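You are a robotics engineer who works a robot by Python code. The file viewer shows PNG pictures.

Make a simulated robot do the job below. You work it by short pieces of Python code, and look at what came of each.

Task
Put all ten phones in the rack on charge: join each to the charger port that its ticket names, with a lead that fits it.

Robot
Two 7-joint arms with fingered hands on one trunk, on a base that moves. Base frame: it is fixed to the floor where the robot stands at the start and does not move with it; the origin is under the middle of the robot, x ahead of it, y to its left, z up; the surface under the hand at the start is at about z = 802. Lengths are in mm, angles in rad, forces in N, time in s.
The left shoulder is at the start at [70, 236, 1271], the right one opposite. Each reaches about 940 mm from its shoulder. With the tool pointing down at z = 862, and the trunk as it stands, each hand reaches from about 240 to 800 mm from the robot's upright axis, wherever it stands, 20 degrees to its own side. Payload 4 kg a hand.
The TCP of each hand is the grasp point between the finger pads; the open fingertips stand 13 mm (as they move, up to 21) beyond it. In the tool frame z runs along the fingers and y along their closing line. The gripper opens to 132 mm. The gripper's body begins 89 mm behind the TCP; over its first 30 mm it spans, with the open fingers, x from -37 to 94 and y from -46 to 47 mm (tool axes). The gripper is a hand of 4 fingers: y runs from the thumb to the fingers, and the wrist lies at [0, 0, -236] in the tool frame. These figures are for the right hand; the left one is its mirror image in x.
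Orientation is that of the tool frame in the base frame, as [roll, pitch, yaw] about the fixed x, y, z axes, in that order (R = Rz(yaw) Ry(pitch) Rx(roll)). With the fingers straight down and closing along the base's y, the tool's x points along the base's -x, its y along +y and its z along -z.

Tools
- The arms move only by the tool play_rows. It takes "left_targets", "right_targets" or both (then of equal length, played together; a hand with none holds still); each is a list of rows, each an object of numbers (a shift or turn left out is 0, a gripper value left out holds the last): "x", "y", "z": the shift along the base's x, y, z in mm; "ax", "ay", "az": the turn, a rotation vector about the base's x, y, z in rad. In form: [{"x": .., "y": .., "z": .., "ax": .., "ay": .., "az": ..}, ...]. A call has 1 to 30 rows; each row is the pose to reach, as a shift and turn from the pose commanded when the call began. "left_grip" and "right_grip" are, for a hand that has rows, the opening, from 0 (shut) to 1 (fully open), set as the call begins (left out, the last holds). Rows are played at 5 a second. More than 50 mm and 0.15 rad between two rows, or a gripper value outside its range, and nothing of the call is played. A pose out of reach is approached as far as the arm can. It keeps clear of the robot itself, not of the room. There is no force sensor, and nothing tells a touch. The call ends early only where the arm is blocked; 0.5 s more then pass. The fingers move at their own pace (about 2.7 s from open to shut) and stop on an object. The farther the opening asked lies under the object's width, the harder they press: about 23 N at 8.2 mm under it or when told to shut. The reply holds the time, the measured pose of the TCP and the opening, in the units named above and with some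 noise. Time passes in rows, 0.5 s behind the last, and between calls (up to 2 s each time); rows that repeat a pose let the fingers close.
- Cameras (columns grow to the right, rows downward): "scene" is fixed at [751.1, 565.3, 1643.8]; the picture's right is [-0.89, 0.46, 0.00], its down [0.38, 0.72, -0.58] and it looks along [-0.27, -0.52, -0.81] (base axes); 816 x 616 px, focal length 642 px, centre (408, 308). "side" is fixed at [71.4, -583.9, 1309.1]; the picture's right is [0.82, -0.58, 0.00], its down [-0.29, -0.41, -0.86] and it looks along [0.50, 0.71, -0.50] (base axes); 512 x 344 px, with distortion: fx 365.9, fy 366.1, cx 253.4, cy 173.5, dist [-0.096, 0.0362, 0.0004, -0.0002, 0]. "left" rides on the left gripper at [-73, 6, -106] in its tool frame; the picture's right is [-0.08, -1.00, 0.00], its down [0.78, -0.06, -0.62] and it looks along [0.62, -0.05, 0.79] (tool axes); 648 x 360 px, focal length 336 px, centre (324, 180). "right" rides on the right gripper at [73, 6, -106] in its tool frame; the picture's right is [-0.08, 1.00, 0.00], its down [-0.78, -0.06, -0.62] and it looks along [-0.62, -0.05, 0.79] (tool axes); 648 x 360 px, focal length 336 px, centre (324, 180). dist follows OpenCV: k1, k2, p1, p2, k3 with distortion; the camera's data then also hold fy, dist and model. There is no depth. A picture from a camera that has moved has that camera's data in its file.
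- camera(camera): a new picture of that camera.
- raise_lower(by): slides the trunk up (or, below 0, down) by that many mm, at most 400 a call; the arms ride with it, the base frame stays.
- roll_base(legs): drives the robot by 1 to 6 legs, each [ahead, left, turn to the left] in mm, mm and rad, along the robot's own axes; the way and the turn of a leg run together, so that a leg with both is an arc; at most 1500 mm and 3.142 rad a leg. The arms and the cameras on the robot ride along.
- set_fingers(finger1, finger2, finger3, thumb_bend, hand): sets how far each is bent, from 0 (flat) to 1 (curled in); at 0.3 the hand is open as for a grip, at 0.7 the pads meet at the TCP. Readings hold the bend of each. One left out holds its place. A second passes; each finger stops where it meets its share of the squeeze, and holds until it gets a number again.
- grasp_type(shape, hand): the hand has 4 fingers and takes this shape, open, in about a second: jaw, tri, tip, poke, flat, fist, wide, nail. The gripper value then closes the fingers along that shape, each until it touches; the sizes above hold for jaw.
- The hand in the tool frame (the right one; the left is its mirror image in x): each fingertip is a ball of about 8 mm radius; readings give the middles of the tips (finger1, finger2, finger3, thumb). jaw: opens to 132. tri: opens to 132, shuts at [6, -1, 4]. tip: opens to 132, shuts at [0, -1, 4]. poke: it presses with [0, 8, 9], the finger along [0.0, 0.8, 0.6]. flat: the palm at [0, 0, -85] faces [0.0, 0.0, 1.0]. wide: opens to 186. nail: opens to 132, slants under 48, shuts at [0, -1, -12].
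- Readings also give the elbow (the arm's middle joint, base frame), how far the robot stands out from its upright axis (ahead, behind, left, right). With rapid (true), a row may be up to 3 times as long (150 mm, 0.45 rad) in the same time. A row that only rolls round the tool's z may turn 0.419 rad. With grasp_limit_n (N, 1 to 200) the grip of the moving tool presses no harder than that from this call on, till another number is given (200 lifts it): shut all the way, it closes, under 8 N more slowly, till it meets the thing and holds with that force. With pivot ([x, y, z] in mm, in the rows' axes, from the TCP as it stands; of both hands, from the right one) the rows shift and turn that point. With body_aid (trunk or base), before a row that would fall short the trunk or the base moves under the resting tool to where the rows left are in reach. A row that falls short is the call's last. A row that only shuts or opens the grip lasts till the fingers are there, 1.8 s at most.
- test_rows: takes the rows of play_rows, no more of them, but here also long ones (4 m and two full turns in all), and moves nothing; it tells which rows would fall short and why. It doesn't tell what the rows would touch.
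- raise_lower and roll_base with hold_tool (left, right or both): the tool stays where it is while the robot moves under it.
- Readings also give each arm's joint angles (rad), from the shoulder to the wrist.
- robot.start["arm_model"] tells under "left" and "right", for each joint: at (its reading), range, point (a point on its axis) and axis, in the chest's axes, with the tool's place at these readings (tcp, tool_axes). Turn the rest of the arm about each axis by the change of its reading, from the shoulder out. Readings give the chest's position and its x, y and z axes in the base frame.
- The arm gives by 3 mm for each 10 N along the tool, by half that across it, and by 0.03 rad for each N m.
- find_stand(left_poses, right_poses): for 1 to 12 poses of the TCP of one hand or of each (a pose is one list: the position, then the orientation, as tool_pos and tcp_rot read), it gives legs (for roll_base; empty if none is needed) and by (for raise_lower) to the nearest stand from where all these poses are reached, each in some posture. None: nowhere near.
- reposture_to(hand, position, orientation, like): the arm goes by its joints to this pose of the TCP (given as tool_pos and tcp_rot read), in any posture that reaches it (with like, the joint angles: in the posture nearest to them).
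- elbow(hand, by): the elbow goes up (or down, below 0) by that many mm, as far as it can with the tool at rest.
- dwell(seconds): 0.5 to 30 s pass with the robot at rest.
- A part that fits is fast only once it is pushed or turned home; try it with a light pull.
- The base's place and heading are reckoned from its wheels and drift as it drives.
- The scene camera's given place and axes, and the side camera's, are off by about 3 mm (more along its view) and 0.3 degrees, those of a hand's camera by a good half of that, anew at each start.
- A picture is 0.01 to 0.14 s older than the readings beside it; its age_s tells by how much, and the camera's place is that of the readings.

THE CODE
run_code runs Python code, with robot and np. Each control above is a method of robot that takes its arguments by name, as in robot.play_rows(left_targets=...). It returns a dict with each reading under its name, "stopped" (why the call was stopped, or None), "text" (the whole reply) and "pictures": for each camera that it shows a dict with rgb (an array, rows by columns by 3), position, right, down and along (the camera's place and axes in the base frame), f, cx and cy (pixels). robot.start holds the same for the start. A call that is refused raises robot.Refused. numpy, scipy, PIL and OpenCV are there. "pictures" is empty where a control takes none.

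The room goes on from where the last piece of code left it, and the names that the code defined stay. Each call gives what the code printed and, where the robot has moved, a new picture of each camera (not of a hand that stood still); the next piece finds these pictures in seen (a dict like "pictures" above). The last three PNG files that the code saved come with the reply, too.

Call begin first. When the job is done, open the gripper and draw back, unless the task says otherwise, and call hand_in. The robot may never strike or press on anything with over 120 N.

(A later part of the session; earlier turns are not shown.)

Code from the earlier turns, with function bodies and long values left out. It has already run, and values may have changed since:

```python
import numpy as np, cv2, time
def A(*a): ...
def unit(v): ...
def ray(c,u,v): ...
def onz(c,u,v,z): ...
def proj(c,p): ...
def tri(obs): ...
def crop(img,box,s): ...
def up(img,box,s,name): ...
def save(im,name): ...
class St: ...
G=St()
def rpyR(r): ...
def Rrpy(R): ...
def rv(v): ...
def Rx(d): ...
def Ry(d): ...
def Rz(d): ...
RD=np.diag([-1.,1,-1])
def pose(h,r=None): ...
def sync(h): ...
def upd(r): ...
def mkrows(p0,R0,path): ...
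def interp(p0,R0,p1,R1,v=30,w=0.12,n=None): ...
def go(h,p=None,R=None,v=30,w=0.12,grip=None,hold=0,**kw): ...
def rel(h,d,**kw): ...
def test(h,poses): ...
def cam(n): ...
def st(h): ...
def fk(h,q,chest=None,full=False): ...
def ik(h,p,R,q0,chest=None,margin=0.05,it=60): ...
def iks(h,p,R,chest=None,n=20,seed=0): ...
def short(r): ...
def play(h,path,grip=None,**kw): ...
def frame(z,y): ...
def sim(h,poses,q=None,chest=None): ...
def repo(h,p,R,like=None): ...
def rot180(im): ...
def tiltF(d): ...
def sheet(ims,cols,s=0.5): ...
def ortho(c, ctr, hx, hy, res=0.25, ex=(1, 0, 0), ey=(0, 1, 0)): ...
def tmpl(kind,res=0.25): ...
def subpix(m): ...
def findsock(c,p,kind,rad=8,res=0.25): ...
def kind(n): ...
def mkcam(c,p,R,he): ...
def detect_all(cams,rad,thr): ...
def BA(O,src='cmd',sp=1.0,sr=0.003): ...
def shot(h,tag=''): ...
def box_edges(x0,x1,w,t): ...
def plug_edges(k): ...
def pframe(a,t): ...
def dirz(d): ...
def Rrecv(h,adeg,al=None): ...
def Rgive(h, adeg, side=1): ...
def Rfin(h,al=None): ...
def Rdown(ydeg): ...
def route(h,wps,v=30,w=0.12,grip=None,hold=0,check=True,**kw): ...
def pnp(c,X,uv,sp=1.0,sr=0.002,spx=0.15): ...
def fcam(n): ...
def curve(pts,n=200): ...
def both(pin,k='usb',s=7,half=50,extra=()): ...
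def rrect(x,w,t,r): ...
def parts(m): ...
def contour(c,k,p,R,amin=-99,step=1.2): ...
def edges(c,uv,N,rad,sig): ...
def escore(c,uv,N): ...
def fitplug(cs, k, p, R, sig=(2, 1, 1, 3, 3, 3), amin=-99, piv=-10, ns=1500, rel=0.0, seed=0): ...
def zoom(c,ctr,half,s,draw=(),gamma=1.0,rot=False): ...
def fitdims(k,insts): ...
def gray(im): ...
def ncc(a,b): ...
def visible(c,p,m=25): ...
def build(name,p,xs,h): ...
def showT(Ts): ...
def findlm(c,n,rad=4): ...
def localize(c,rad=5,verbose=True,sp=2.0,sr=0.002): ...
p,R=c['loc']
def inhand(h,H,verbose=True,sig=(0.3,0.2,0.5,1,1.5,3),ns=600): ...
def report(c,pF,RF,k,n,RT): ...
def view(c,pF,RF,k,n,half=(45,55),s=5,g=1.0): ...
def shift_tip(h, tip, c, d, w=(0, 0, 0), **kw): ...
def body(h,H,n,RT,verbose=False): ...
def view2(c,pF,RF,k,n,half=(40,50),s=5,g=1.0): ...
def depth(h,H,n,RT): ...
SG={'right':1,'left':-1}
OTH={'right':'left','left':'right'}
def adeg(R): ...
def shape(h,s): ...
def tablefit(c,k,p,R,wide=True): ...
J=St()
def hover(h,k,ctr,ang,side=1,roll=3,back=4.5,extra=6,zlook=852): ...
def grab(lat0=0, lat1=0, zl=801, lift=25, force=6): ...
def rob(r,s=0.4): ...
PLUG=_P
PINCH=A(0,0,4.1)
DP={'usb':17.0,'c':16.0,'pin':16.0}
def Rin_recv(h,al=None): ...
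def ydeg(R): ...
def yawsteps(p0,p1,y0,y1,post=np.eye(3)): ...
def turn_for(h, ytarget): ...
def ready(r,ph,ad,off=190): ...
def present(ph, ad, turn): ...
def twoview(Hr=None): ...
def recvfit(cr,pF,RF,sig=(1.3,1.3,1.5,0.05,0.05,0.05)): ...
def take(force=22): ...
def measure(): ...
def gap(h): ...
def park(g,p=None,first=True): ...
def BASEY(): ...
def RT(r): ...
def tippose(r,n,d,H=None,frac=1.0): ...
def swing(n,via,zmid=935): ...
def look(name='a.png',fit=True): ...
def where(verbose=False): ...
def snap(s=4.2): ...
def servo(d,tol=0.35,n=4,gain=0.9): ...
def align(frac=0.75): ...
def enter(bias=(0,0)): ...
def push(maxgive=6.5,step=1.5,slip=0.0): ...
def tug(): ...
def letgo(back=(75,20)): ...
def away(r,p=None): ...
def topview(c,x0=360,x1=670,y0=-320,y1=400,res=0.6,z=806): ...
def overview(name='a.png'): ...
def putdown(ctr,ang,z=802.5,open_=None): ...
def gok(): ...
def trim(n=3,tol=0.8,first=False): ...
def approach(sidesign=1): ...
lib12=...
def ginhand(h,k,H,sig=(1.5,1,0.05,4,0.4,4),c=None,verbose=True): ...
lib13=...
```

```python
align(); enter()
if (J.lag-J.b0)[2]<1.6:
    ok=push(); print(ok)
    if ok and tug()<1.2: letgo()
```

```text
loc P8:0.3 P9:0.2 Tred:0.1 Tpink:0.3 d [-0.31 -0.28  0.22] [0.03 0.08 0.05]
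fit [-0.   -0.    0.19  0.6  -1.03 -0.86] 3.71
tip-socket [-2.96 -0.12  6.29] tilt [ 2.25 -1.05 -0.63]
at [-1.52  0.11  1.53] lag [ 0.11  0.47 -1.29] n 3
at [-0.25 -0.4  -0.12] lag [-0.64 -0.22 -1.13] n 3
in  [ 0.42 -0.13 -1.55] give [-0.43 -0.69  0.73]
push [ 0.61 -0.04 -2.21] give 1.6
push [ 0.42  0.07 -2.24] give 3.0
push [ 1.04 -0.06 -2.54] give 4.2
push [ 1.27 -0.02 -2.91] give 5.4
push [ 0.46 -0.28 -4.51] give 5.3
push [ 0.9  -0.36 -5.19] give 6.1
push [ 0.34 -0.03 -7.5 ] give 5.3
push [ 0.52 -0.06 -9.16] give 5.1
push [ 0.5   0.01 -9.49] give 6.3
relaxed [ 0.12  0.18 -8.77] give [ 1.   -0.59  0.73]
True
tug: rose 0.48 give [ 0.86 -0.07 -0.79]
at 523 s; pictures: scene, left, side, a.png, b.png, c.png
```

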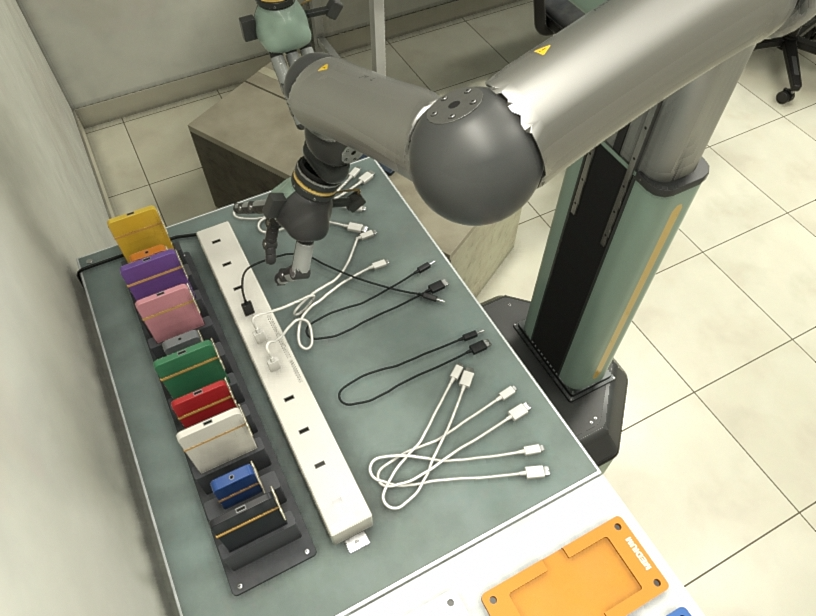

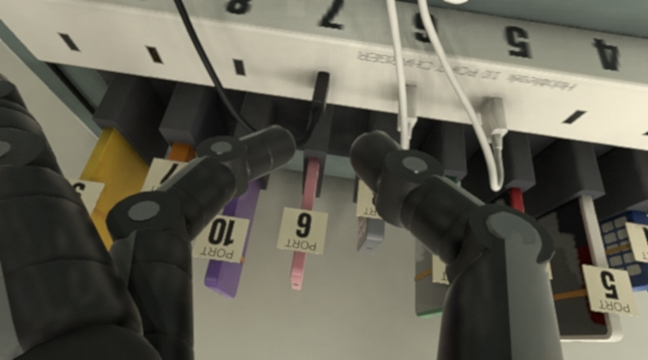

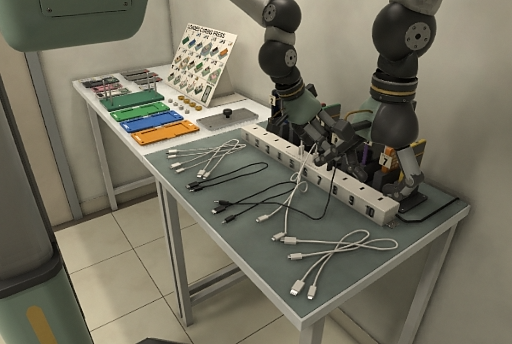

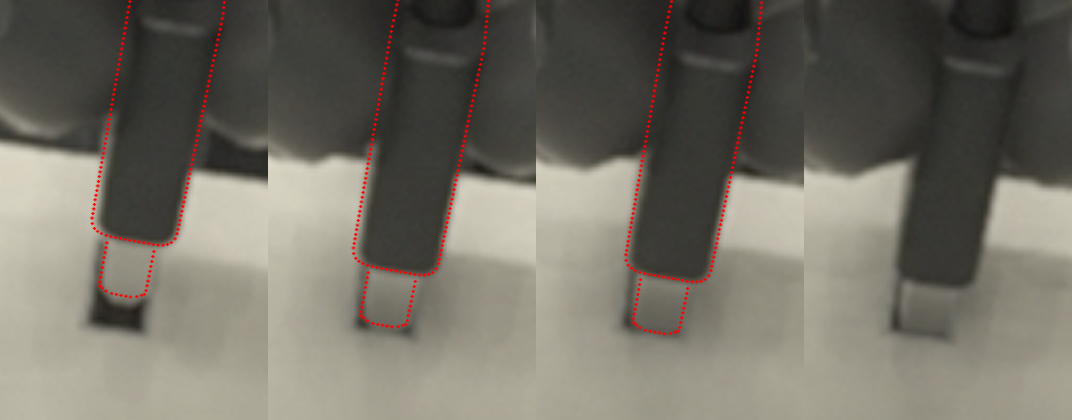

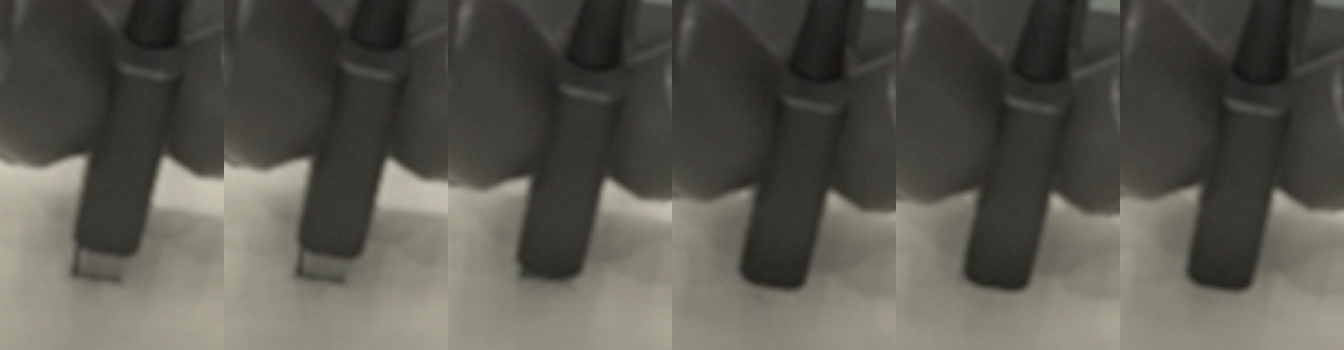

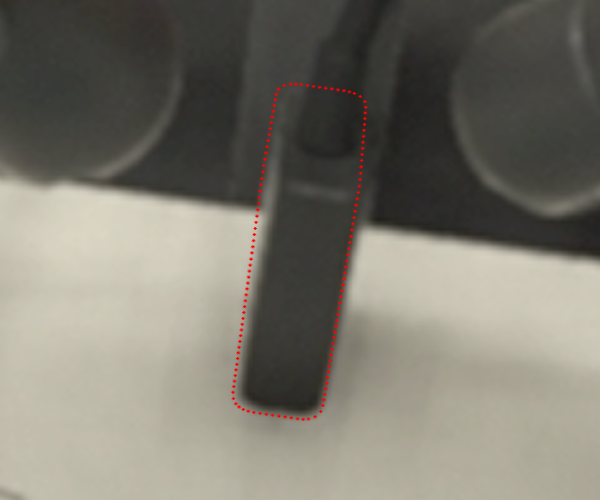

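```python
away('left',[480,450,1000]); overview()
up(cam('side')['rgb'],(150,100,400,300),4,'b.png')
```

```text
at 528 s; pictures: scene, left, side, a.png, b.png
```

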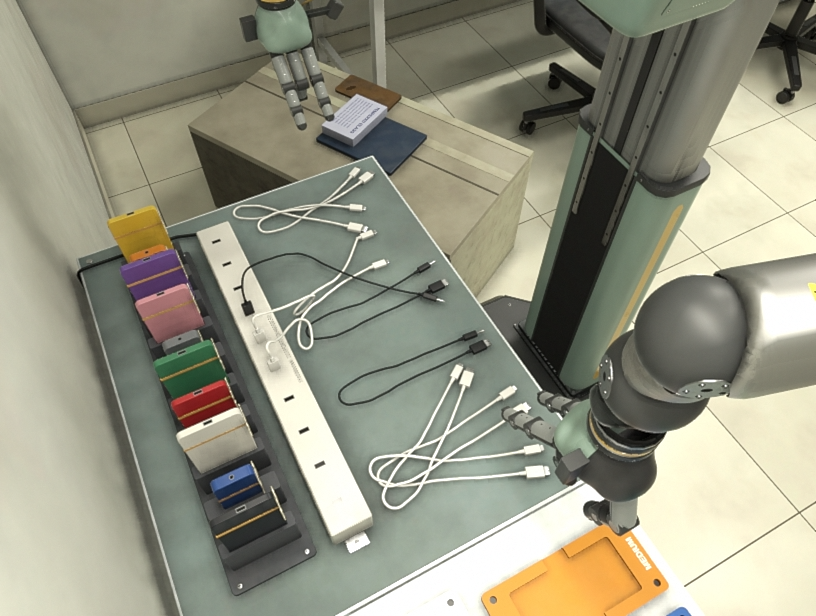

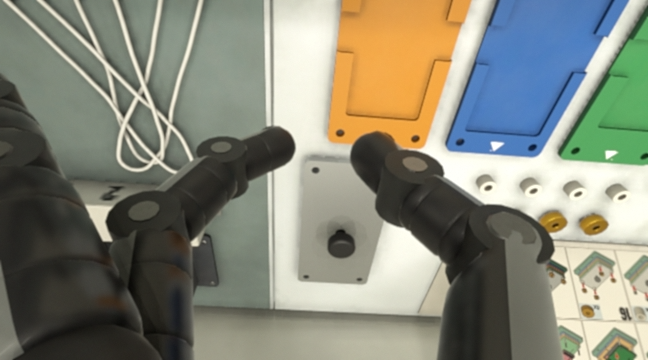

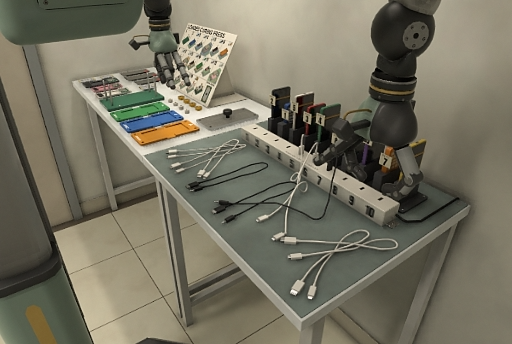

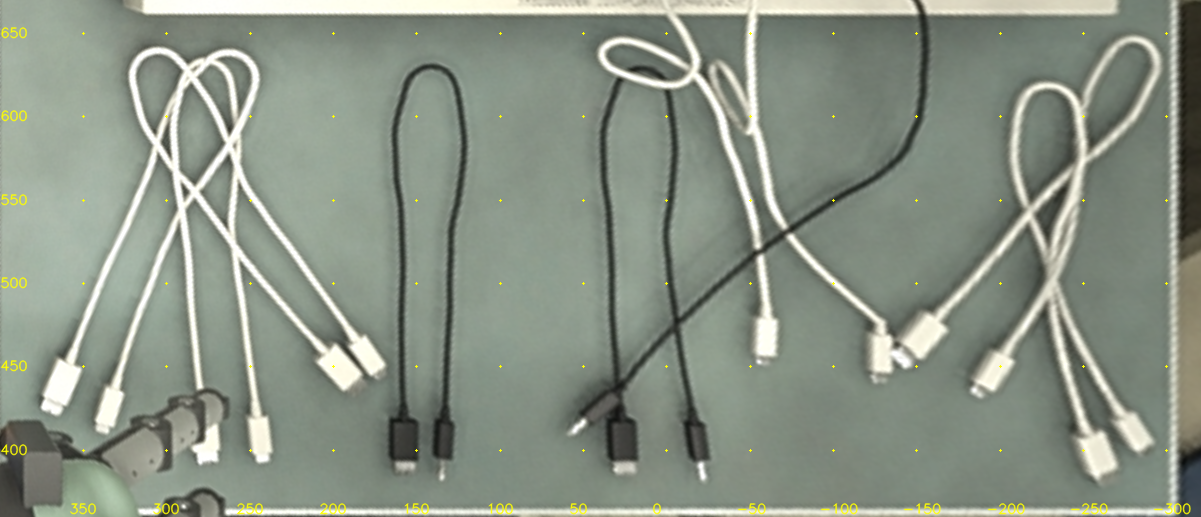

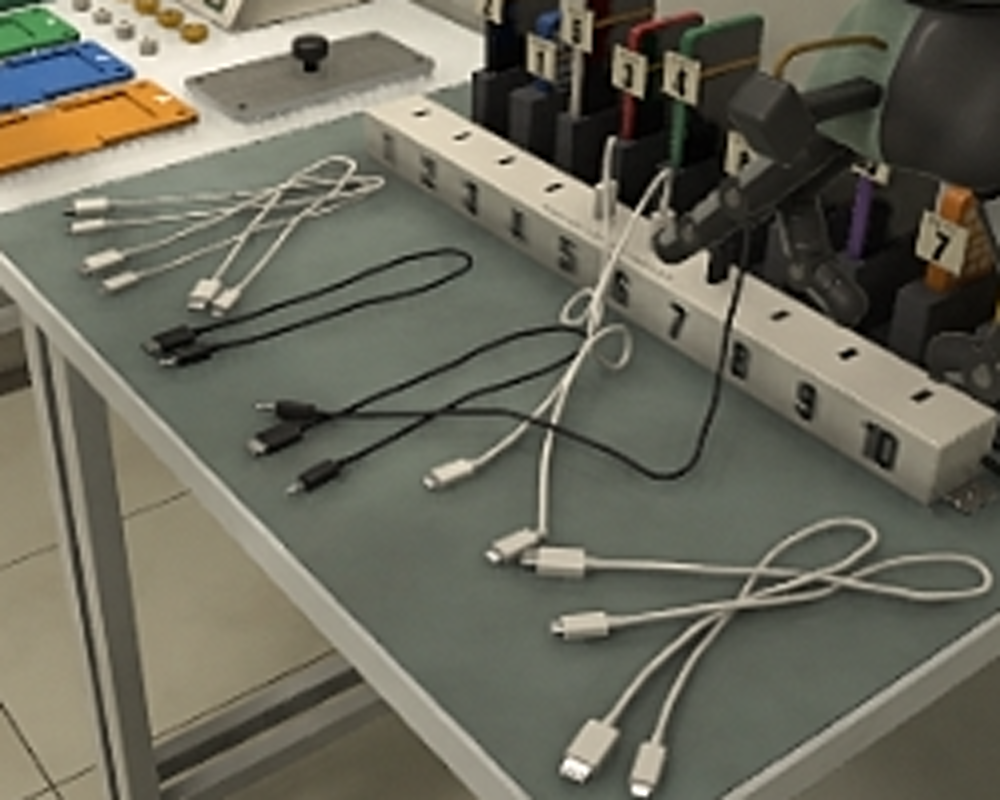

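```python
hover('right','usb',(406,26),180,side=1,roll=4,extra=5,back=3.5)
```

```text
look [395.01  26.77 804.48] 182.16488741792517 5.54
hover [394.85  26.64 804.46] 182.02226392368522 4.92 [ 0.17  0.15 -0.01 -0.67  0.22 -0.14]
at 535 s; pictures: scene, right, side, a.png
```

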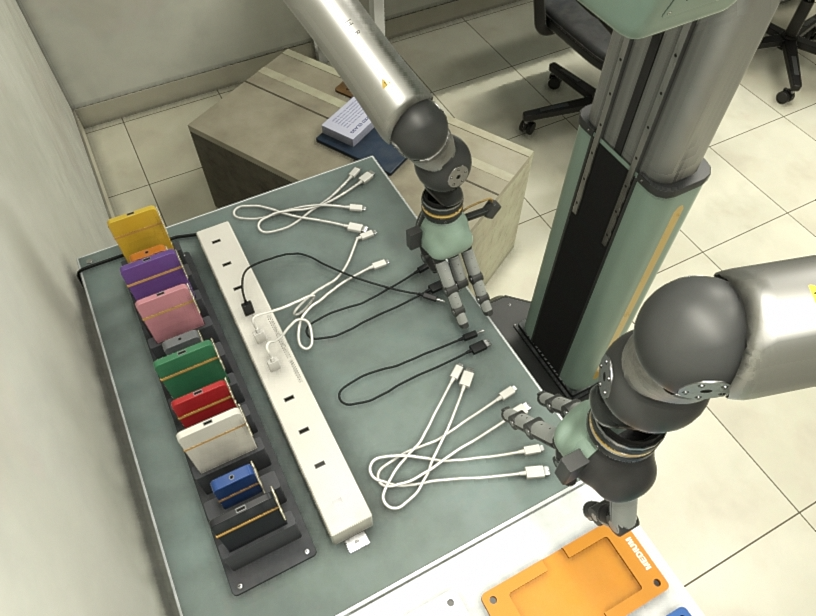

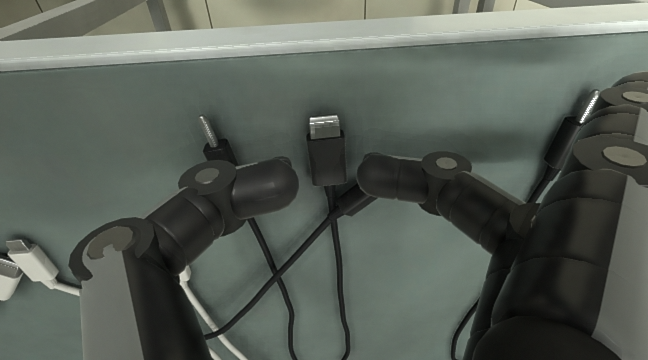

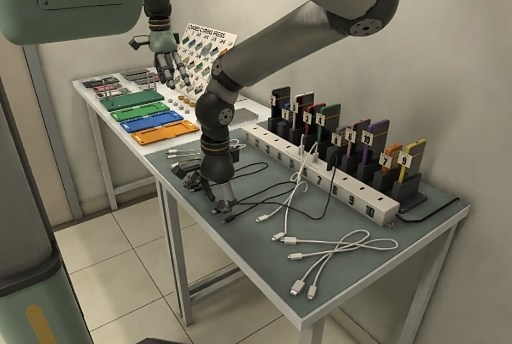

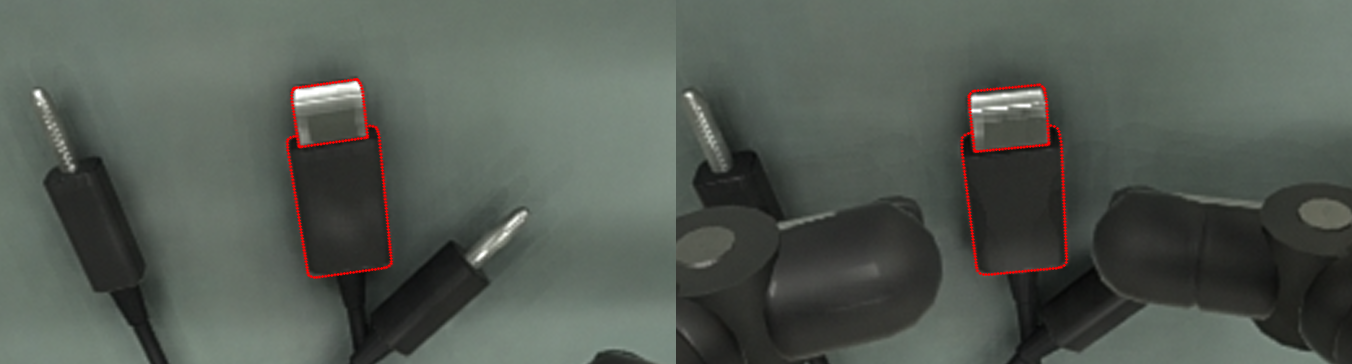

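```python
lib12=lib12.replace("def hover(h,k,ctr,ang,side=1,roll=3,back=4.5,extra=6,zlook=852):\n    J.h=h;","def hover(h,k,ctr,ang,side=1,roll=3,back=4.5,extra=6,zlook=852,skew=0):\n    J.skew=skew;J.h=h;")
lib12=lib12.replace("Rg=Rgive(h,ang,side)@Rx(-roll); q=p-back*a-a*side*22","Rg=Rgive(h,ang+skew,side)@Rx(-roll); q=p-back*a-dirz(ang+skew)*side*22").replace("Rg=Rgive(h,adeg(R),side)@Rx(-roll)","Rg=Rgive(h,adeg(R)+skew,side)@Rx(-roll)").replace("Rg=Rgive(h,adeg(J.R),J.side)@Rx(-J.roll)","Rg=Rgive(h,adeg(J.R)+J.skew,J.side)@Rx(-J.roll)")
lib12=lib12.replace("""    route(h,[([q[0],q[1],max(zlook+40,min(G.cmd[h][0][2],940))],Rg),([q[0],q[1],zlook],Rg)],v=30,grip=0.42,hold=2)""",
"""    p0=G.cmd[h][0]; pz=A(q[0],q[1],max(zlook+40,min(p0[2],945))); y0,d=turn_for(h,ydeg(Rg)); wps=[]
    if p0[2]<pz[2]-5: p0=A(p0[0],p0[1],pz[2]); wps=[(p0,G.cmd[h][1])]
    route(h,wps+yawsteps(p0,pz,y0,y0+d,Rx(-roll))+[([q[0],q[1],zlook],Rg)],v=30,w=0.14,grip=0.42,hold=2)""")
open('lib12.py','w').write(lib12); exec(lib12)
rel('right',[0,0,100],v=20); park('right',first=False)
hover('left','pin',(424,41),140,side=1,roll=3,extra=13,back=7,skew=-35)
```

```text
look [419.02  49.38 804.99] 130.8953653762358 3.83
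hover [418.81  47.32 805.  ] 132.39585440126163 3.75 [-1.42  1.24  0.    2.15  0.03  1.5 ]
at 549 s; pictures: scene, right, left, side, a.png
```

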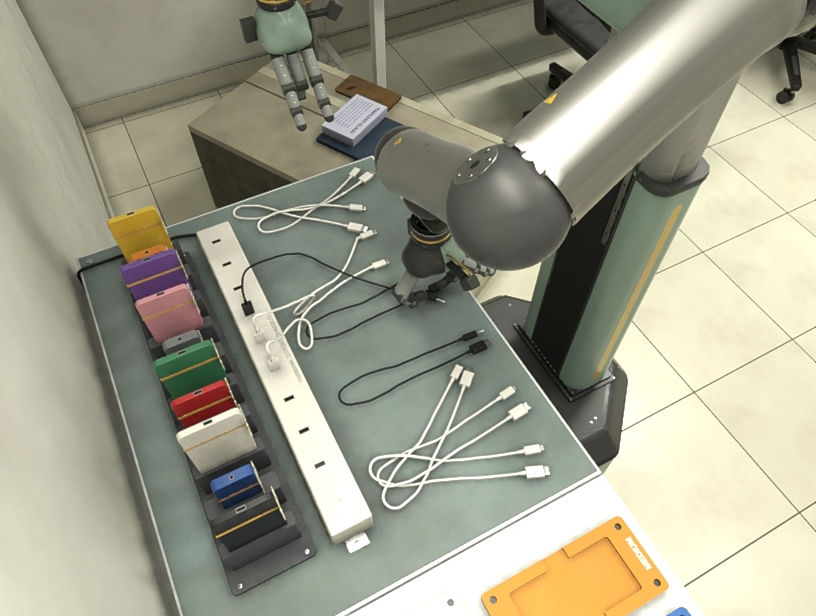

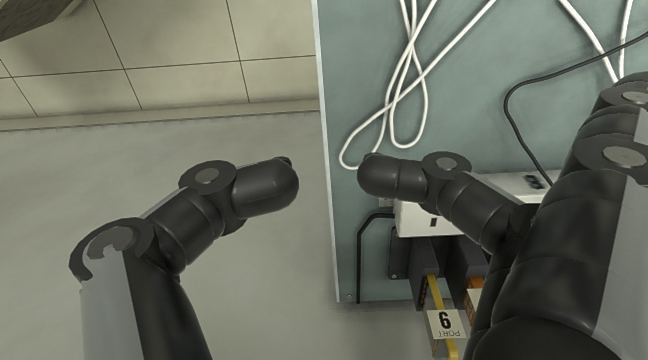

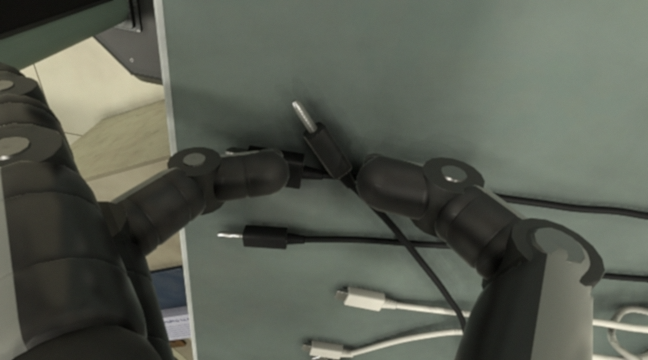

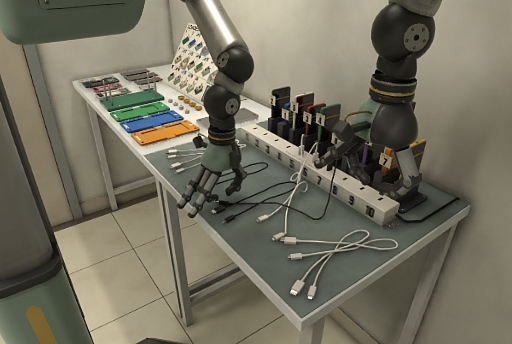

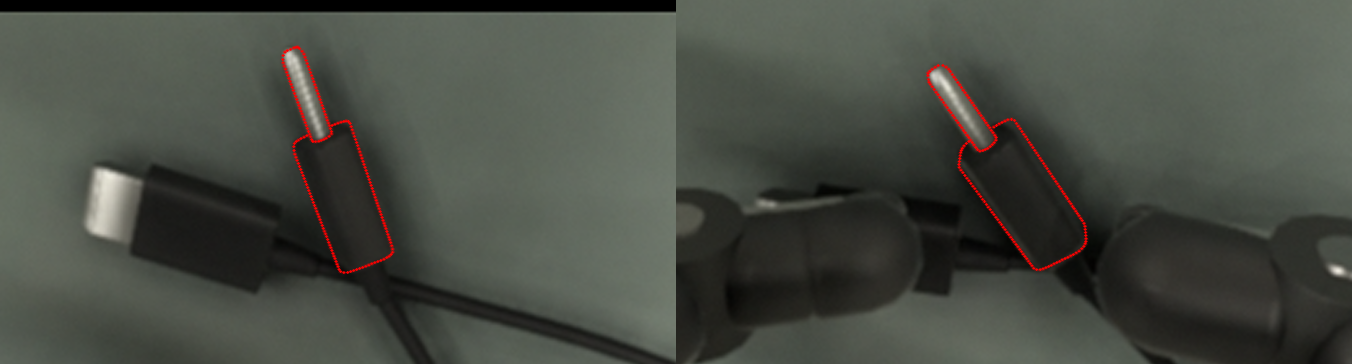

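```python
go('left',grip=25/132,hold=2)
J.p=A(419,53.5,805); J.R=pframe(dirz(90),[0,0,1]); J.skew=0; J.back=4.5
grab(0,-8,zl=801,lift=14)
```

```text
landed z 800.0
closed 0.1 z 800.6
in giver [-4.51 -0.98 -2.5 ] rot [-0.76  0.05  0.97] 1.57 w 0.1
at 558 s; pictures: scene, left, side, b.png
```

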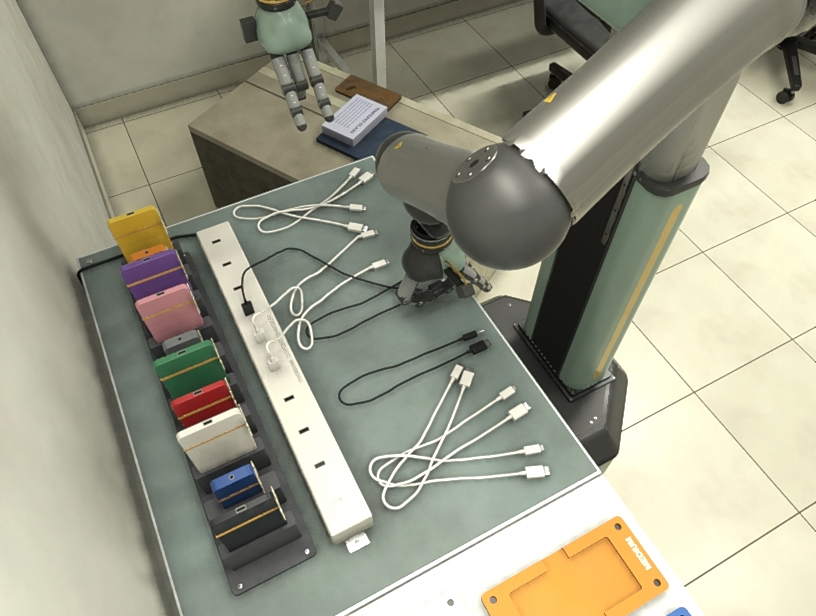

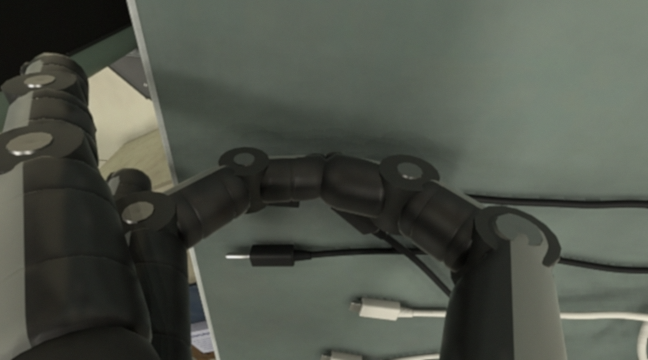

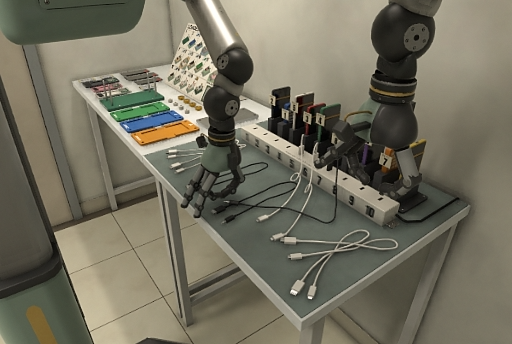

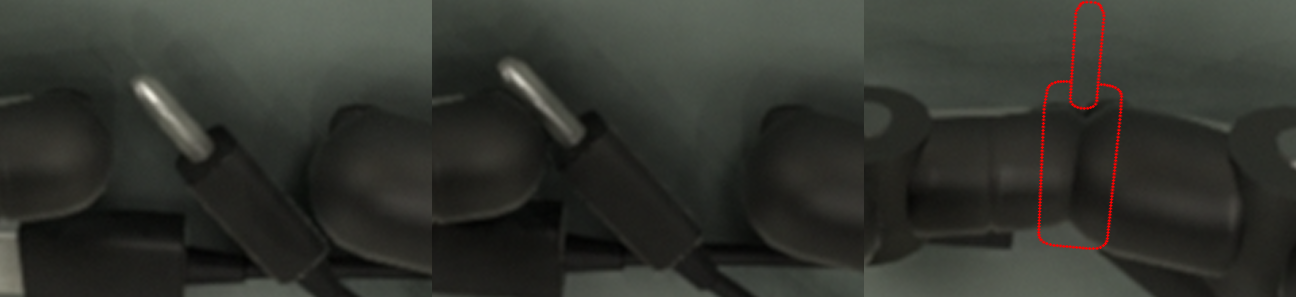

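```python
rel('left',[0,25,45],v=15,grip=0.45,hold=3,grasp_limit_n=20)
c=shot('left'); save(topview(c,365,500,-90,110,0.2),'b.png')
```

```text
at 560 s; pictures: scene, left, side, b.png
```

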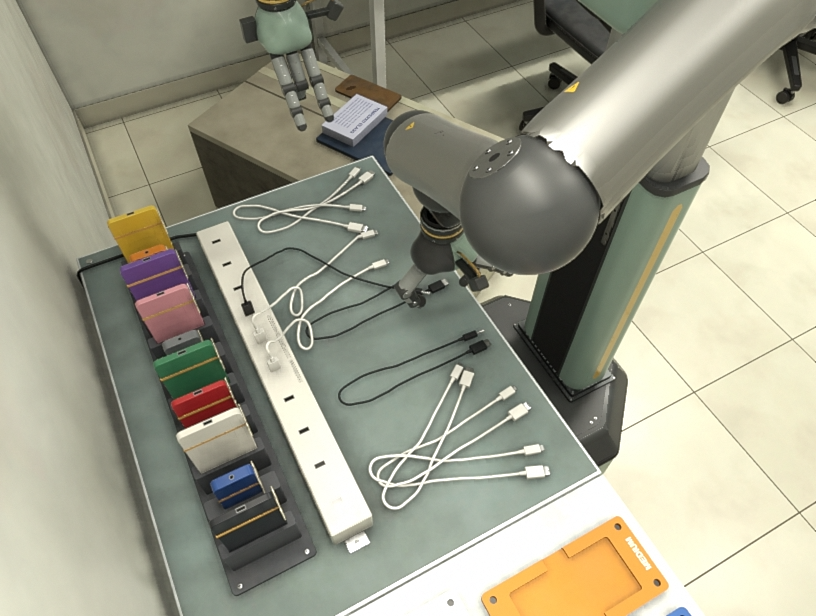

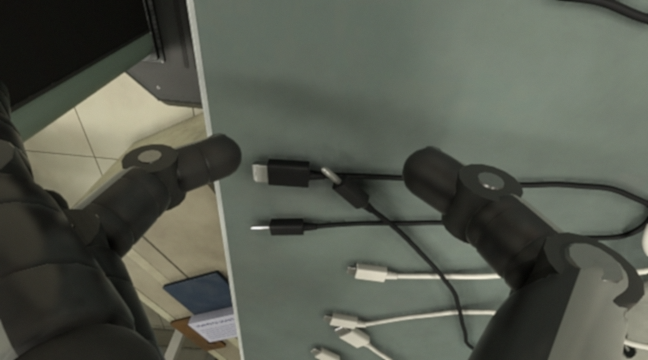

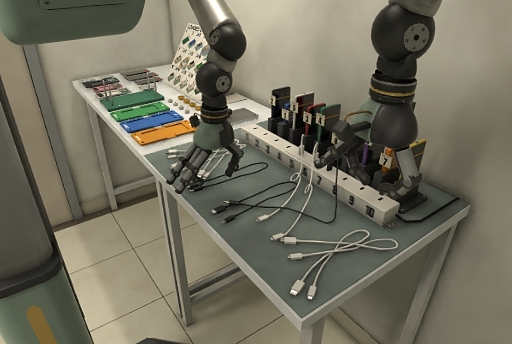

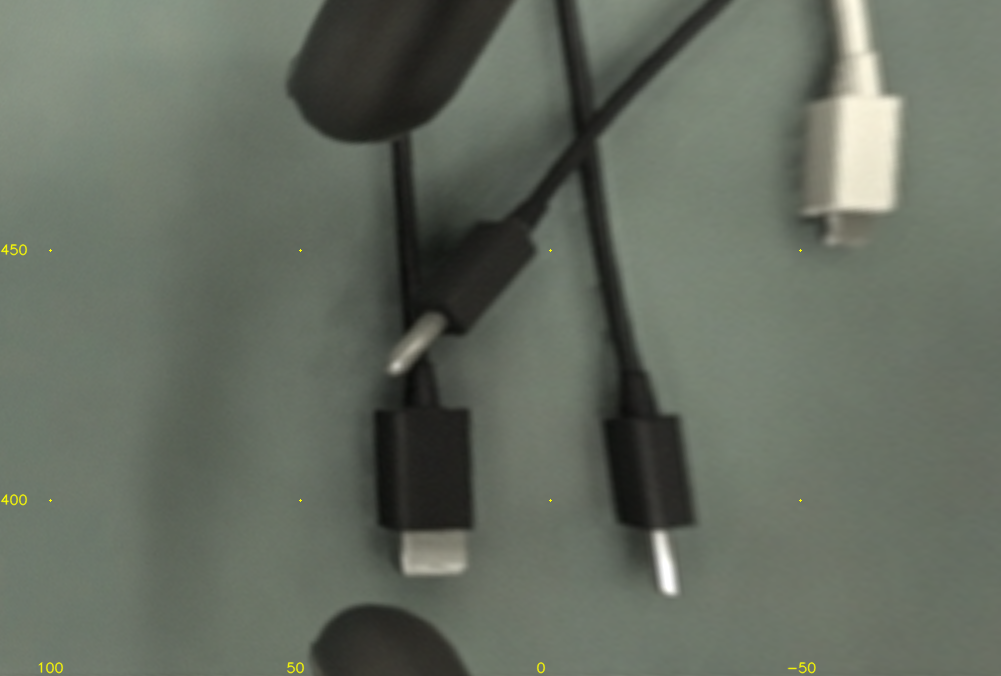

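```python
rel('left',[0,30,90],v=25); park('left',[480,420,1000],first=False)
hover('right','pin',(446,14),138,side=1,roll=4,extra=5,back=10)
grab(0,0,lift=22)
```

```text
look [436.83  21.16 805.  ] 140.31346007872384 3.08
hover [436.83  20.77 805.  ] 139.25912435525075 2.19 [-0.25  0.48  0.    0.08 -0.   -1.05]
landed z 804.2
closed 1.4 z 804.9
in giver [ 9.38 -2.06 -2.57] rot [-0.15  0.04 -1.76] 2.19 w 0.2
at 580 s; pictures: scene, right, left, side, a.png, b.png
```

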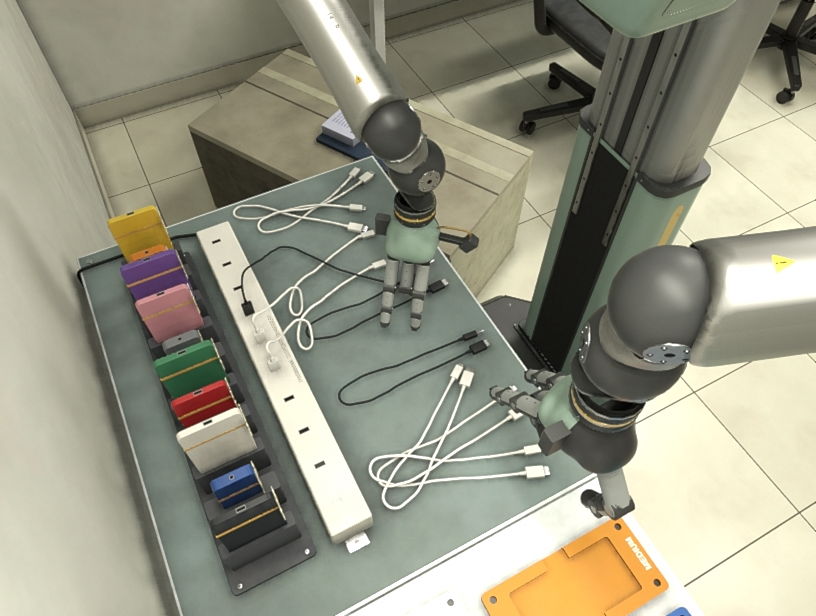

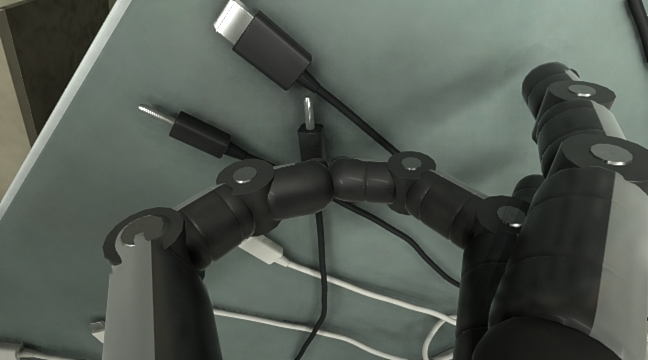

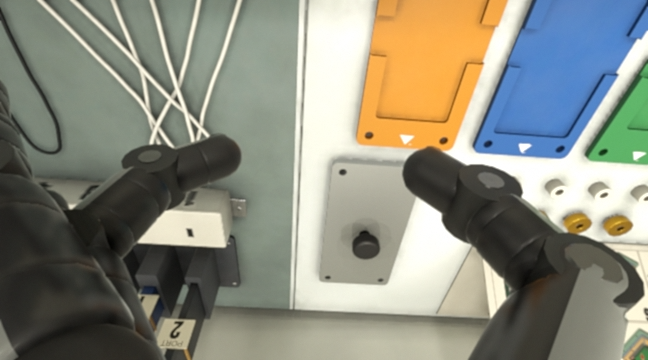

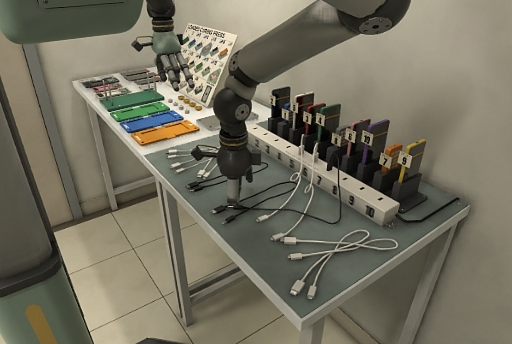

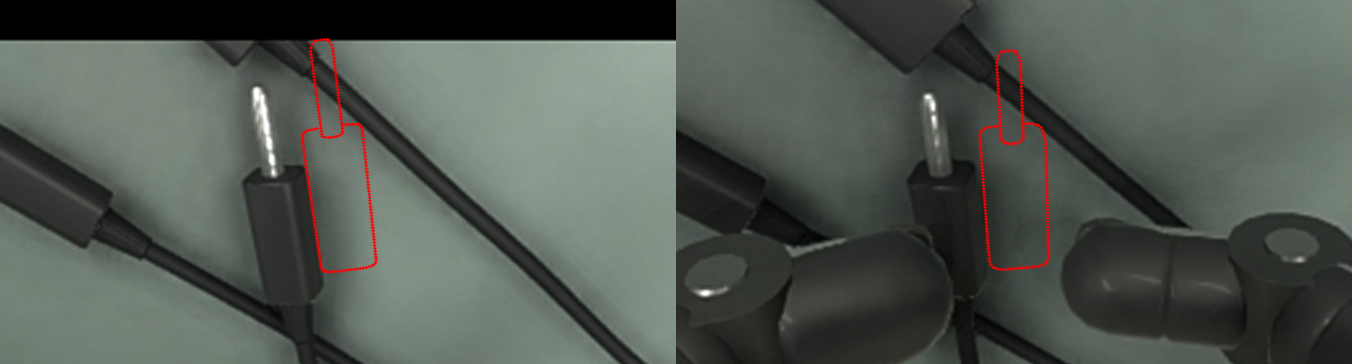

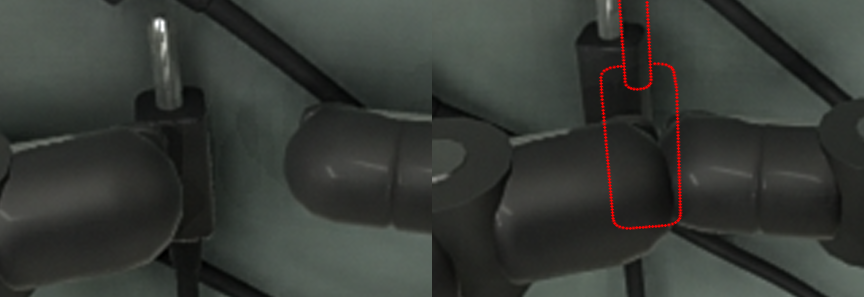

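```python
lib12=lib12.replace("""        best=max([fitplug([c],k,p,R,sig=sig,ns=2500,seed=s) for s in range(2)],key=lambda t:t[3]); p,R=best[:2]; p[2]=ZT+PLUG[k]['T']/2""",
"""        X,N,_=contour(c,k,p,R); cand=[]
        for an in np.arange(-30,31,5):
            R2=Rz(an)@R; ctr=p-R[:,0]*10; X,N,_=contour(c,k,ctr+R2[:,0]*10,R2,step=2.0)
            d=np.array([[x,y,0] for x in np.arange(-16,16.1,0.8) for y in np.arange(-16,16.1,0.8)])
            W=(ctr+R2[:,0]*10+X@R2.T)[None]+d[:,None,:]; uv=proj(c,W.reshape(-1,3)).reshape(len(d),-1,2)
            escore(c,uv[0],N); im=c['_im']; a_=(uv+1.2*N).astype(np.float32); b_=(uv-1.2*N).astype(np.float32)
            v=np.sqrt(np.linalg.norm(cv2.remap(im,a_[...,0],a_[...,1],cv2.INTER_LINEAR)-cv2.remap(im,b_[...,0],b_[...,1],cv2.INTER_LINEAR),axis=2)+1).mean(1)
            j=v.argmax(); cand.append((v[j],ctr+R2[:,0]*10+d[j],R2))
        _,p,R=max(cand,key=lambda t:t[0]); p,R=fitplug([c],k,p,R,sig=(1,1,0.05,1.5,0.3,3),ns=800)[:2]""")
lib12=lib12.replace("J.p,J.R=p,R; J.err=c['tool'][0]-G.cmd[h][0]; save(np.hstack(ims),'a.png')","J.p,J.R=p,R; J.err=c['tool'][0]-G.cmd[h][0]; save(np.hstack(ims),'a.png'); J.s=s\n    if s<3.4: raise RuntimeError('poor fit')")
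open('lib12.py','w').write(lib12); exec(lib12)
rel('right',[0,0,25],v=15,grip=0.42,hold=2,grasp_limit_n=20)
hover('right','pin',(446,4),138,side=1,roll=4,extra=5,back=8)
```

```text
look [437.17  14.32 805.  ] 136.49328913985653 4.54
hover [437.23  12.16 804.99] 136.0087281809348 4.03 [-1.52  1.6  -0.   -4.02  0.07 -0.48]
at 585 s; pictures: scene, right, side, a.png
```

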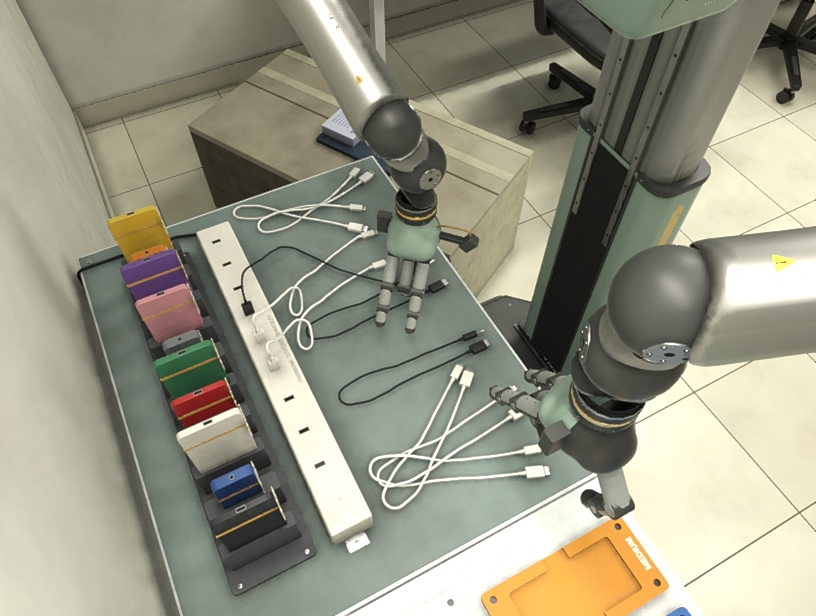

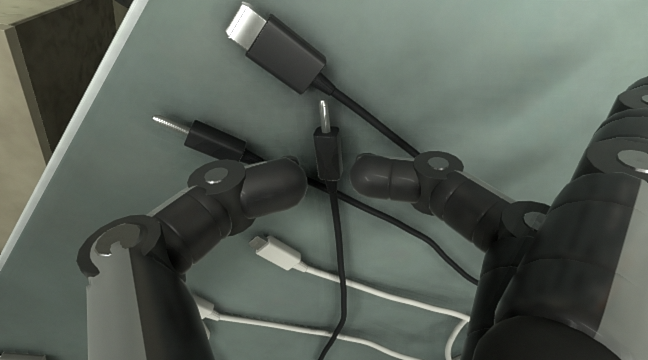

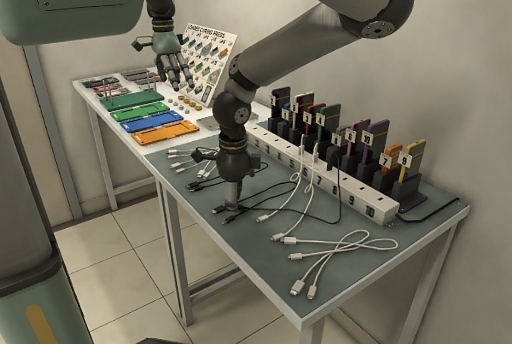

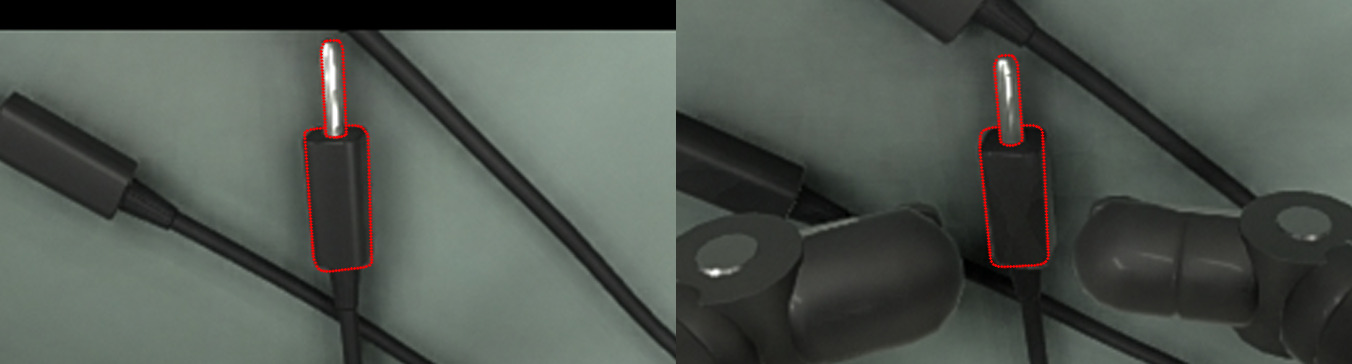

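```python
J.back=5.5
grab(0,0,lift=22); print(G.last['right_fingertips'])
```

```text
landed z 805.0
closed 6.1 z 804.9
in giver [ 8.3  -0.99 -2.49] rot [-1.54 -0.04  3.79] 3.11 w 5.6
[[23.0, 78.4, 3.6], [0.0, 9.8, -11.0], [-22.8, 77.9, 4.0], [-0.2, -12.0, -12.6]]
at 591 s; pictures: scene, right, side, b.png
```

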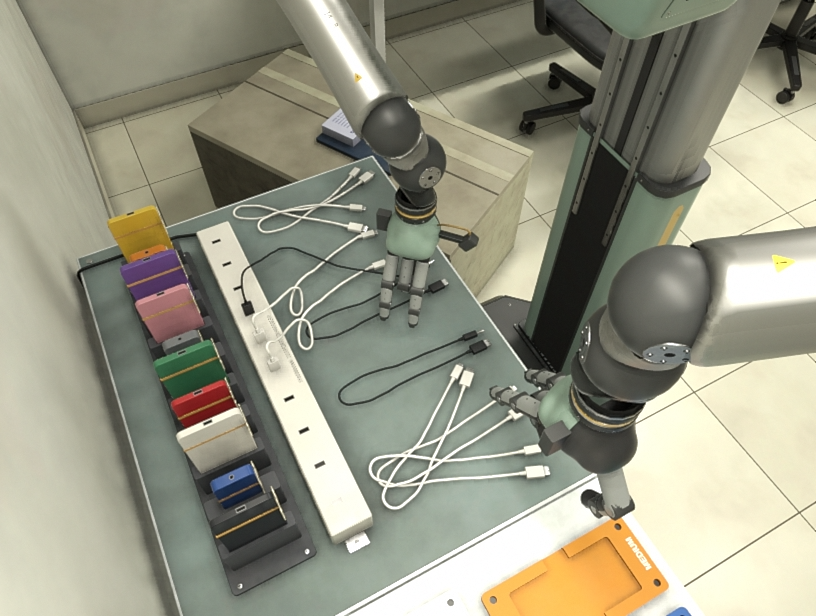

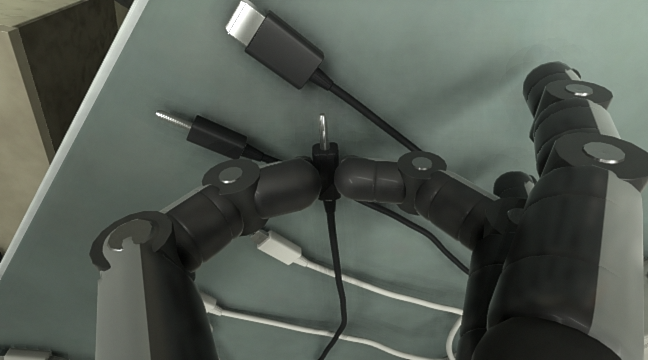

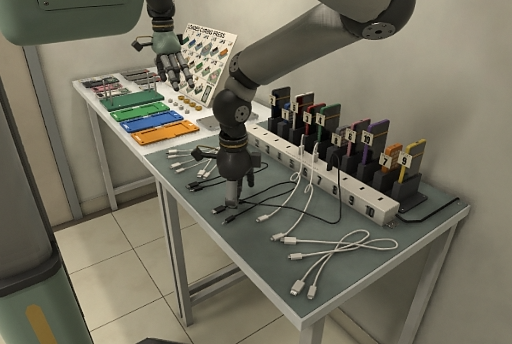

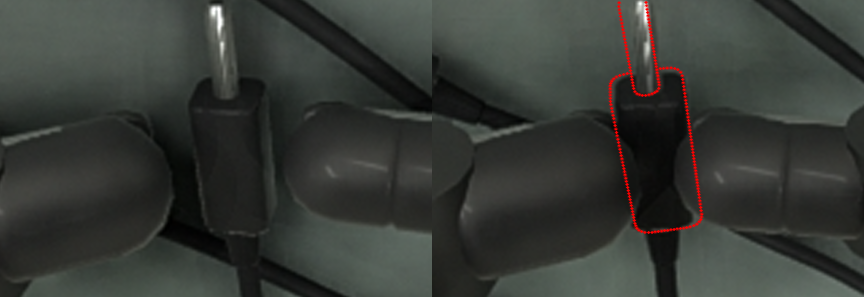

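```python
lib12+=r'''
def flatten(h,tmax=10):
    upd(robot.set_fingers(hand=h,finger1=0,finger3=0))
    for i in range(tmax):
        if max(G.last[h+'_bend'][0],G.last[h+'_bend'][2])<0.06: break
        upd(robot.dwell(seconds=1))
'''
lib12=lib12.replace("upd(robot.set_fingers(hand=h,finger1=0,finger3=0)); upd(robot.dwell(seconds=1.5))","flatten(h)")
open('lib12.py','w').write(lib12); exec(lib12)
rel('right',[0,0,8],v=6)
putdown((404,-85),178,z=804.5)
go('right',[450,-250,980],RD,v=30); overview()
```

```text
at 614 s; pictures: scene, right, side, a.png
```

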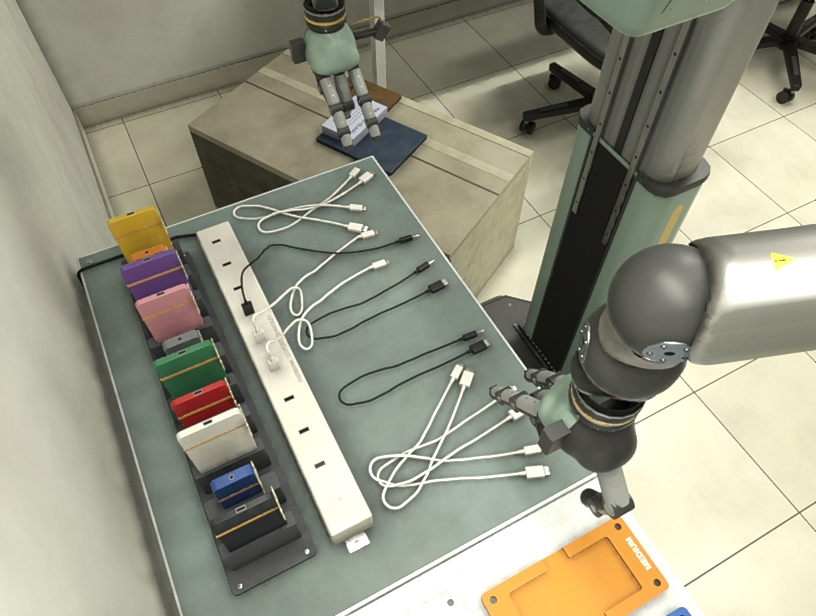

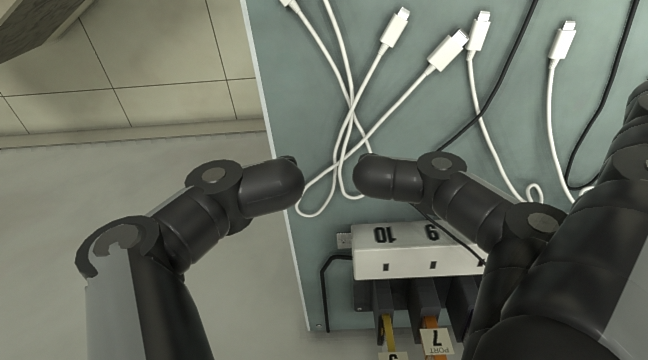

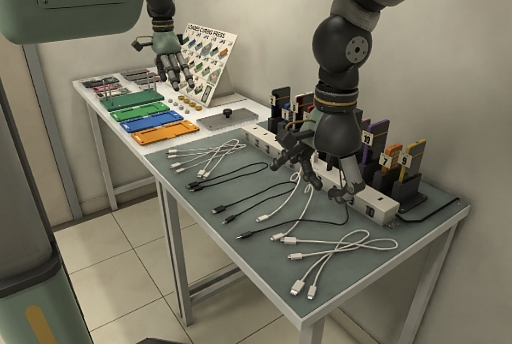

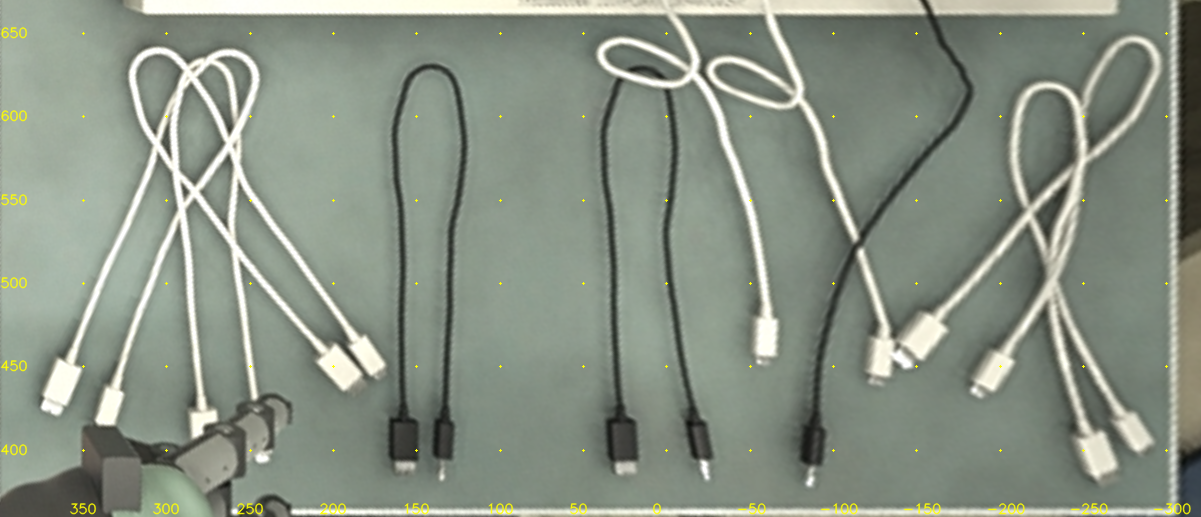

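```python
hover('right','usb',(406,26),182,side=1,roll=3,extra=5)
grab(0,0); print(gok())
if gok():
    ph=A(500,-20,945); ready('left',ph,-55); present(ph,-55,+1); approach()
```

```text
look [393.59  25.16 804.47] 183.06500489438605 5.2
hover [394.9   25.   804.49] 182.79302822086012 4.73 [-1.3   0.27 -0.01  0.23 -0.03 -0.27]
landed z 804.6
closed 2.0 z 803.2
in giver [ 2.64 -1.8  -2.04] rot [ 0.4   0.04 -6.35] 2.02 w 3.1
False
at 627 s; pictures: scene, right, side, a.png, b.png
```

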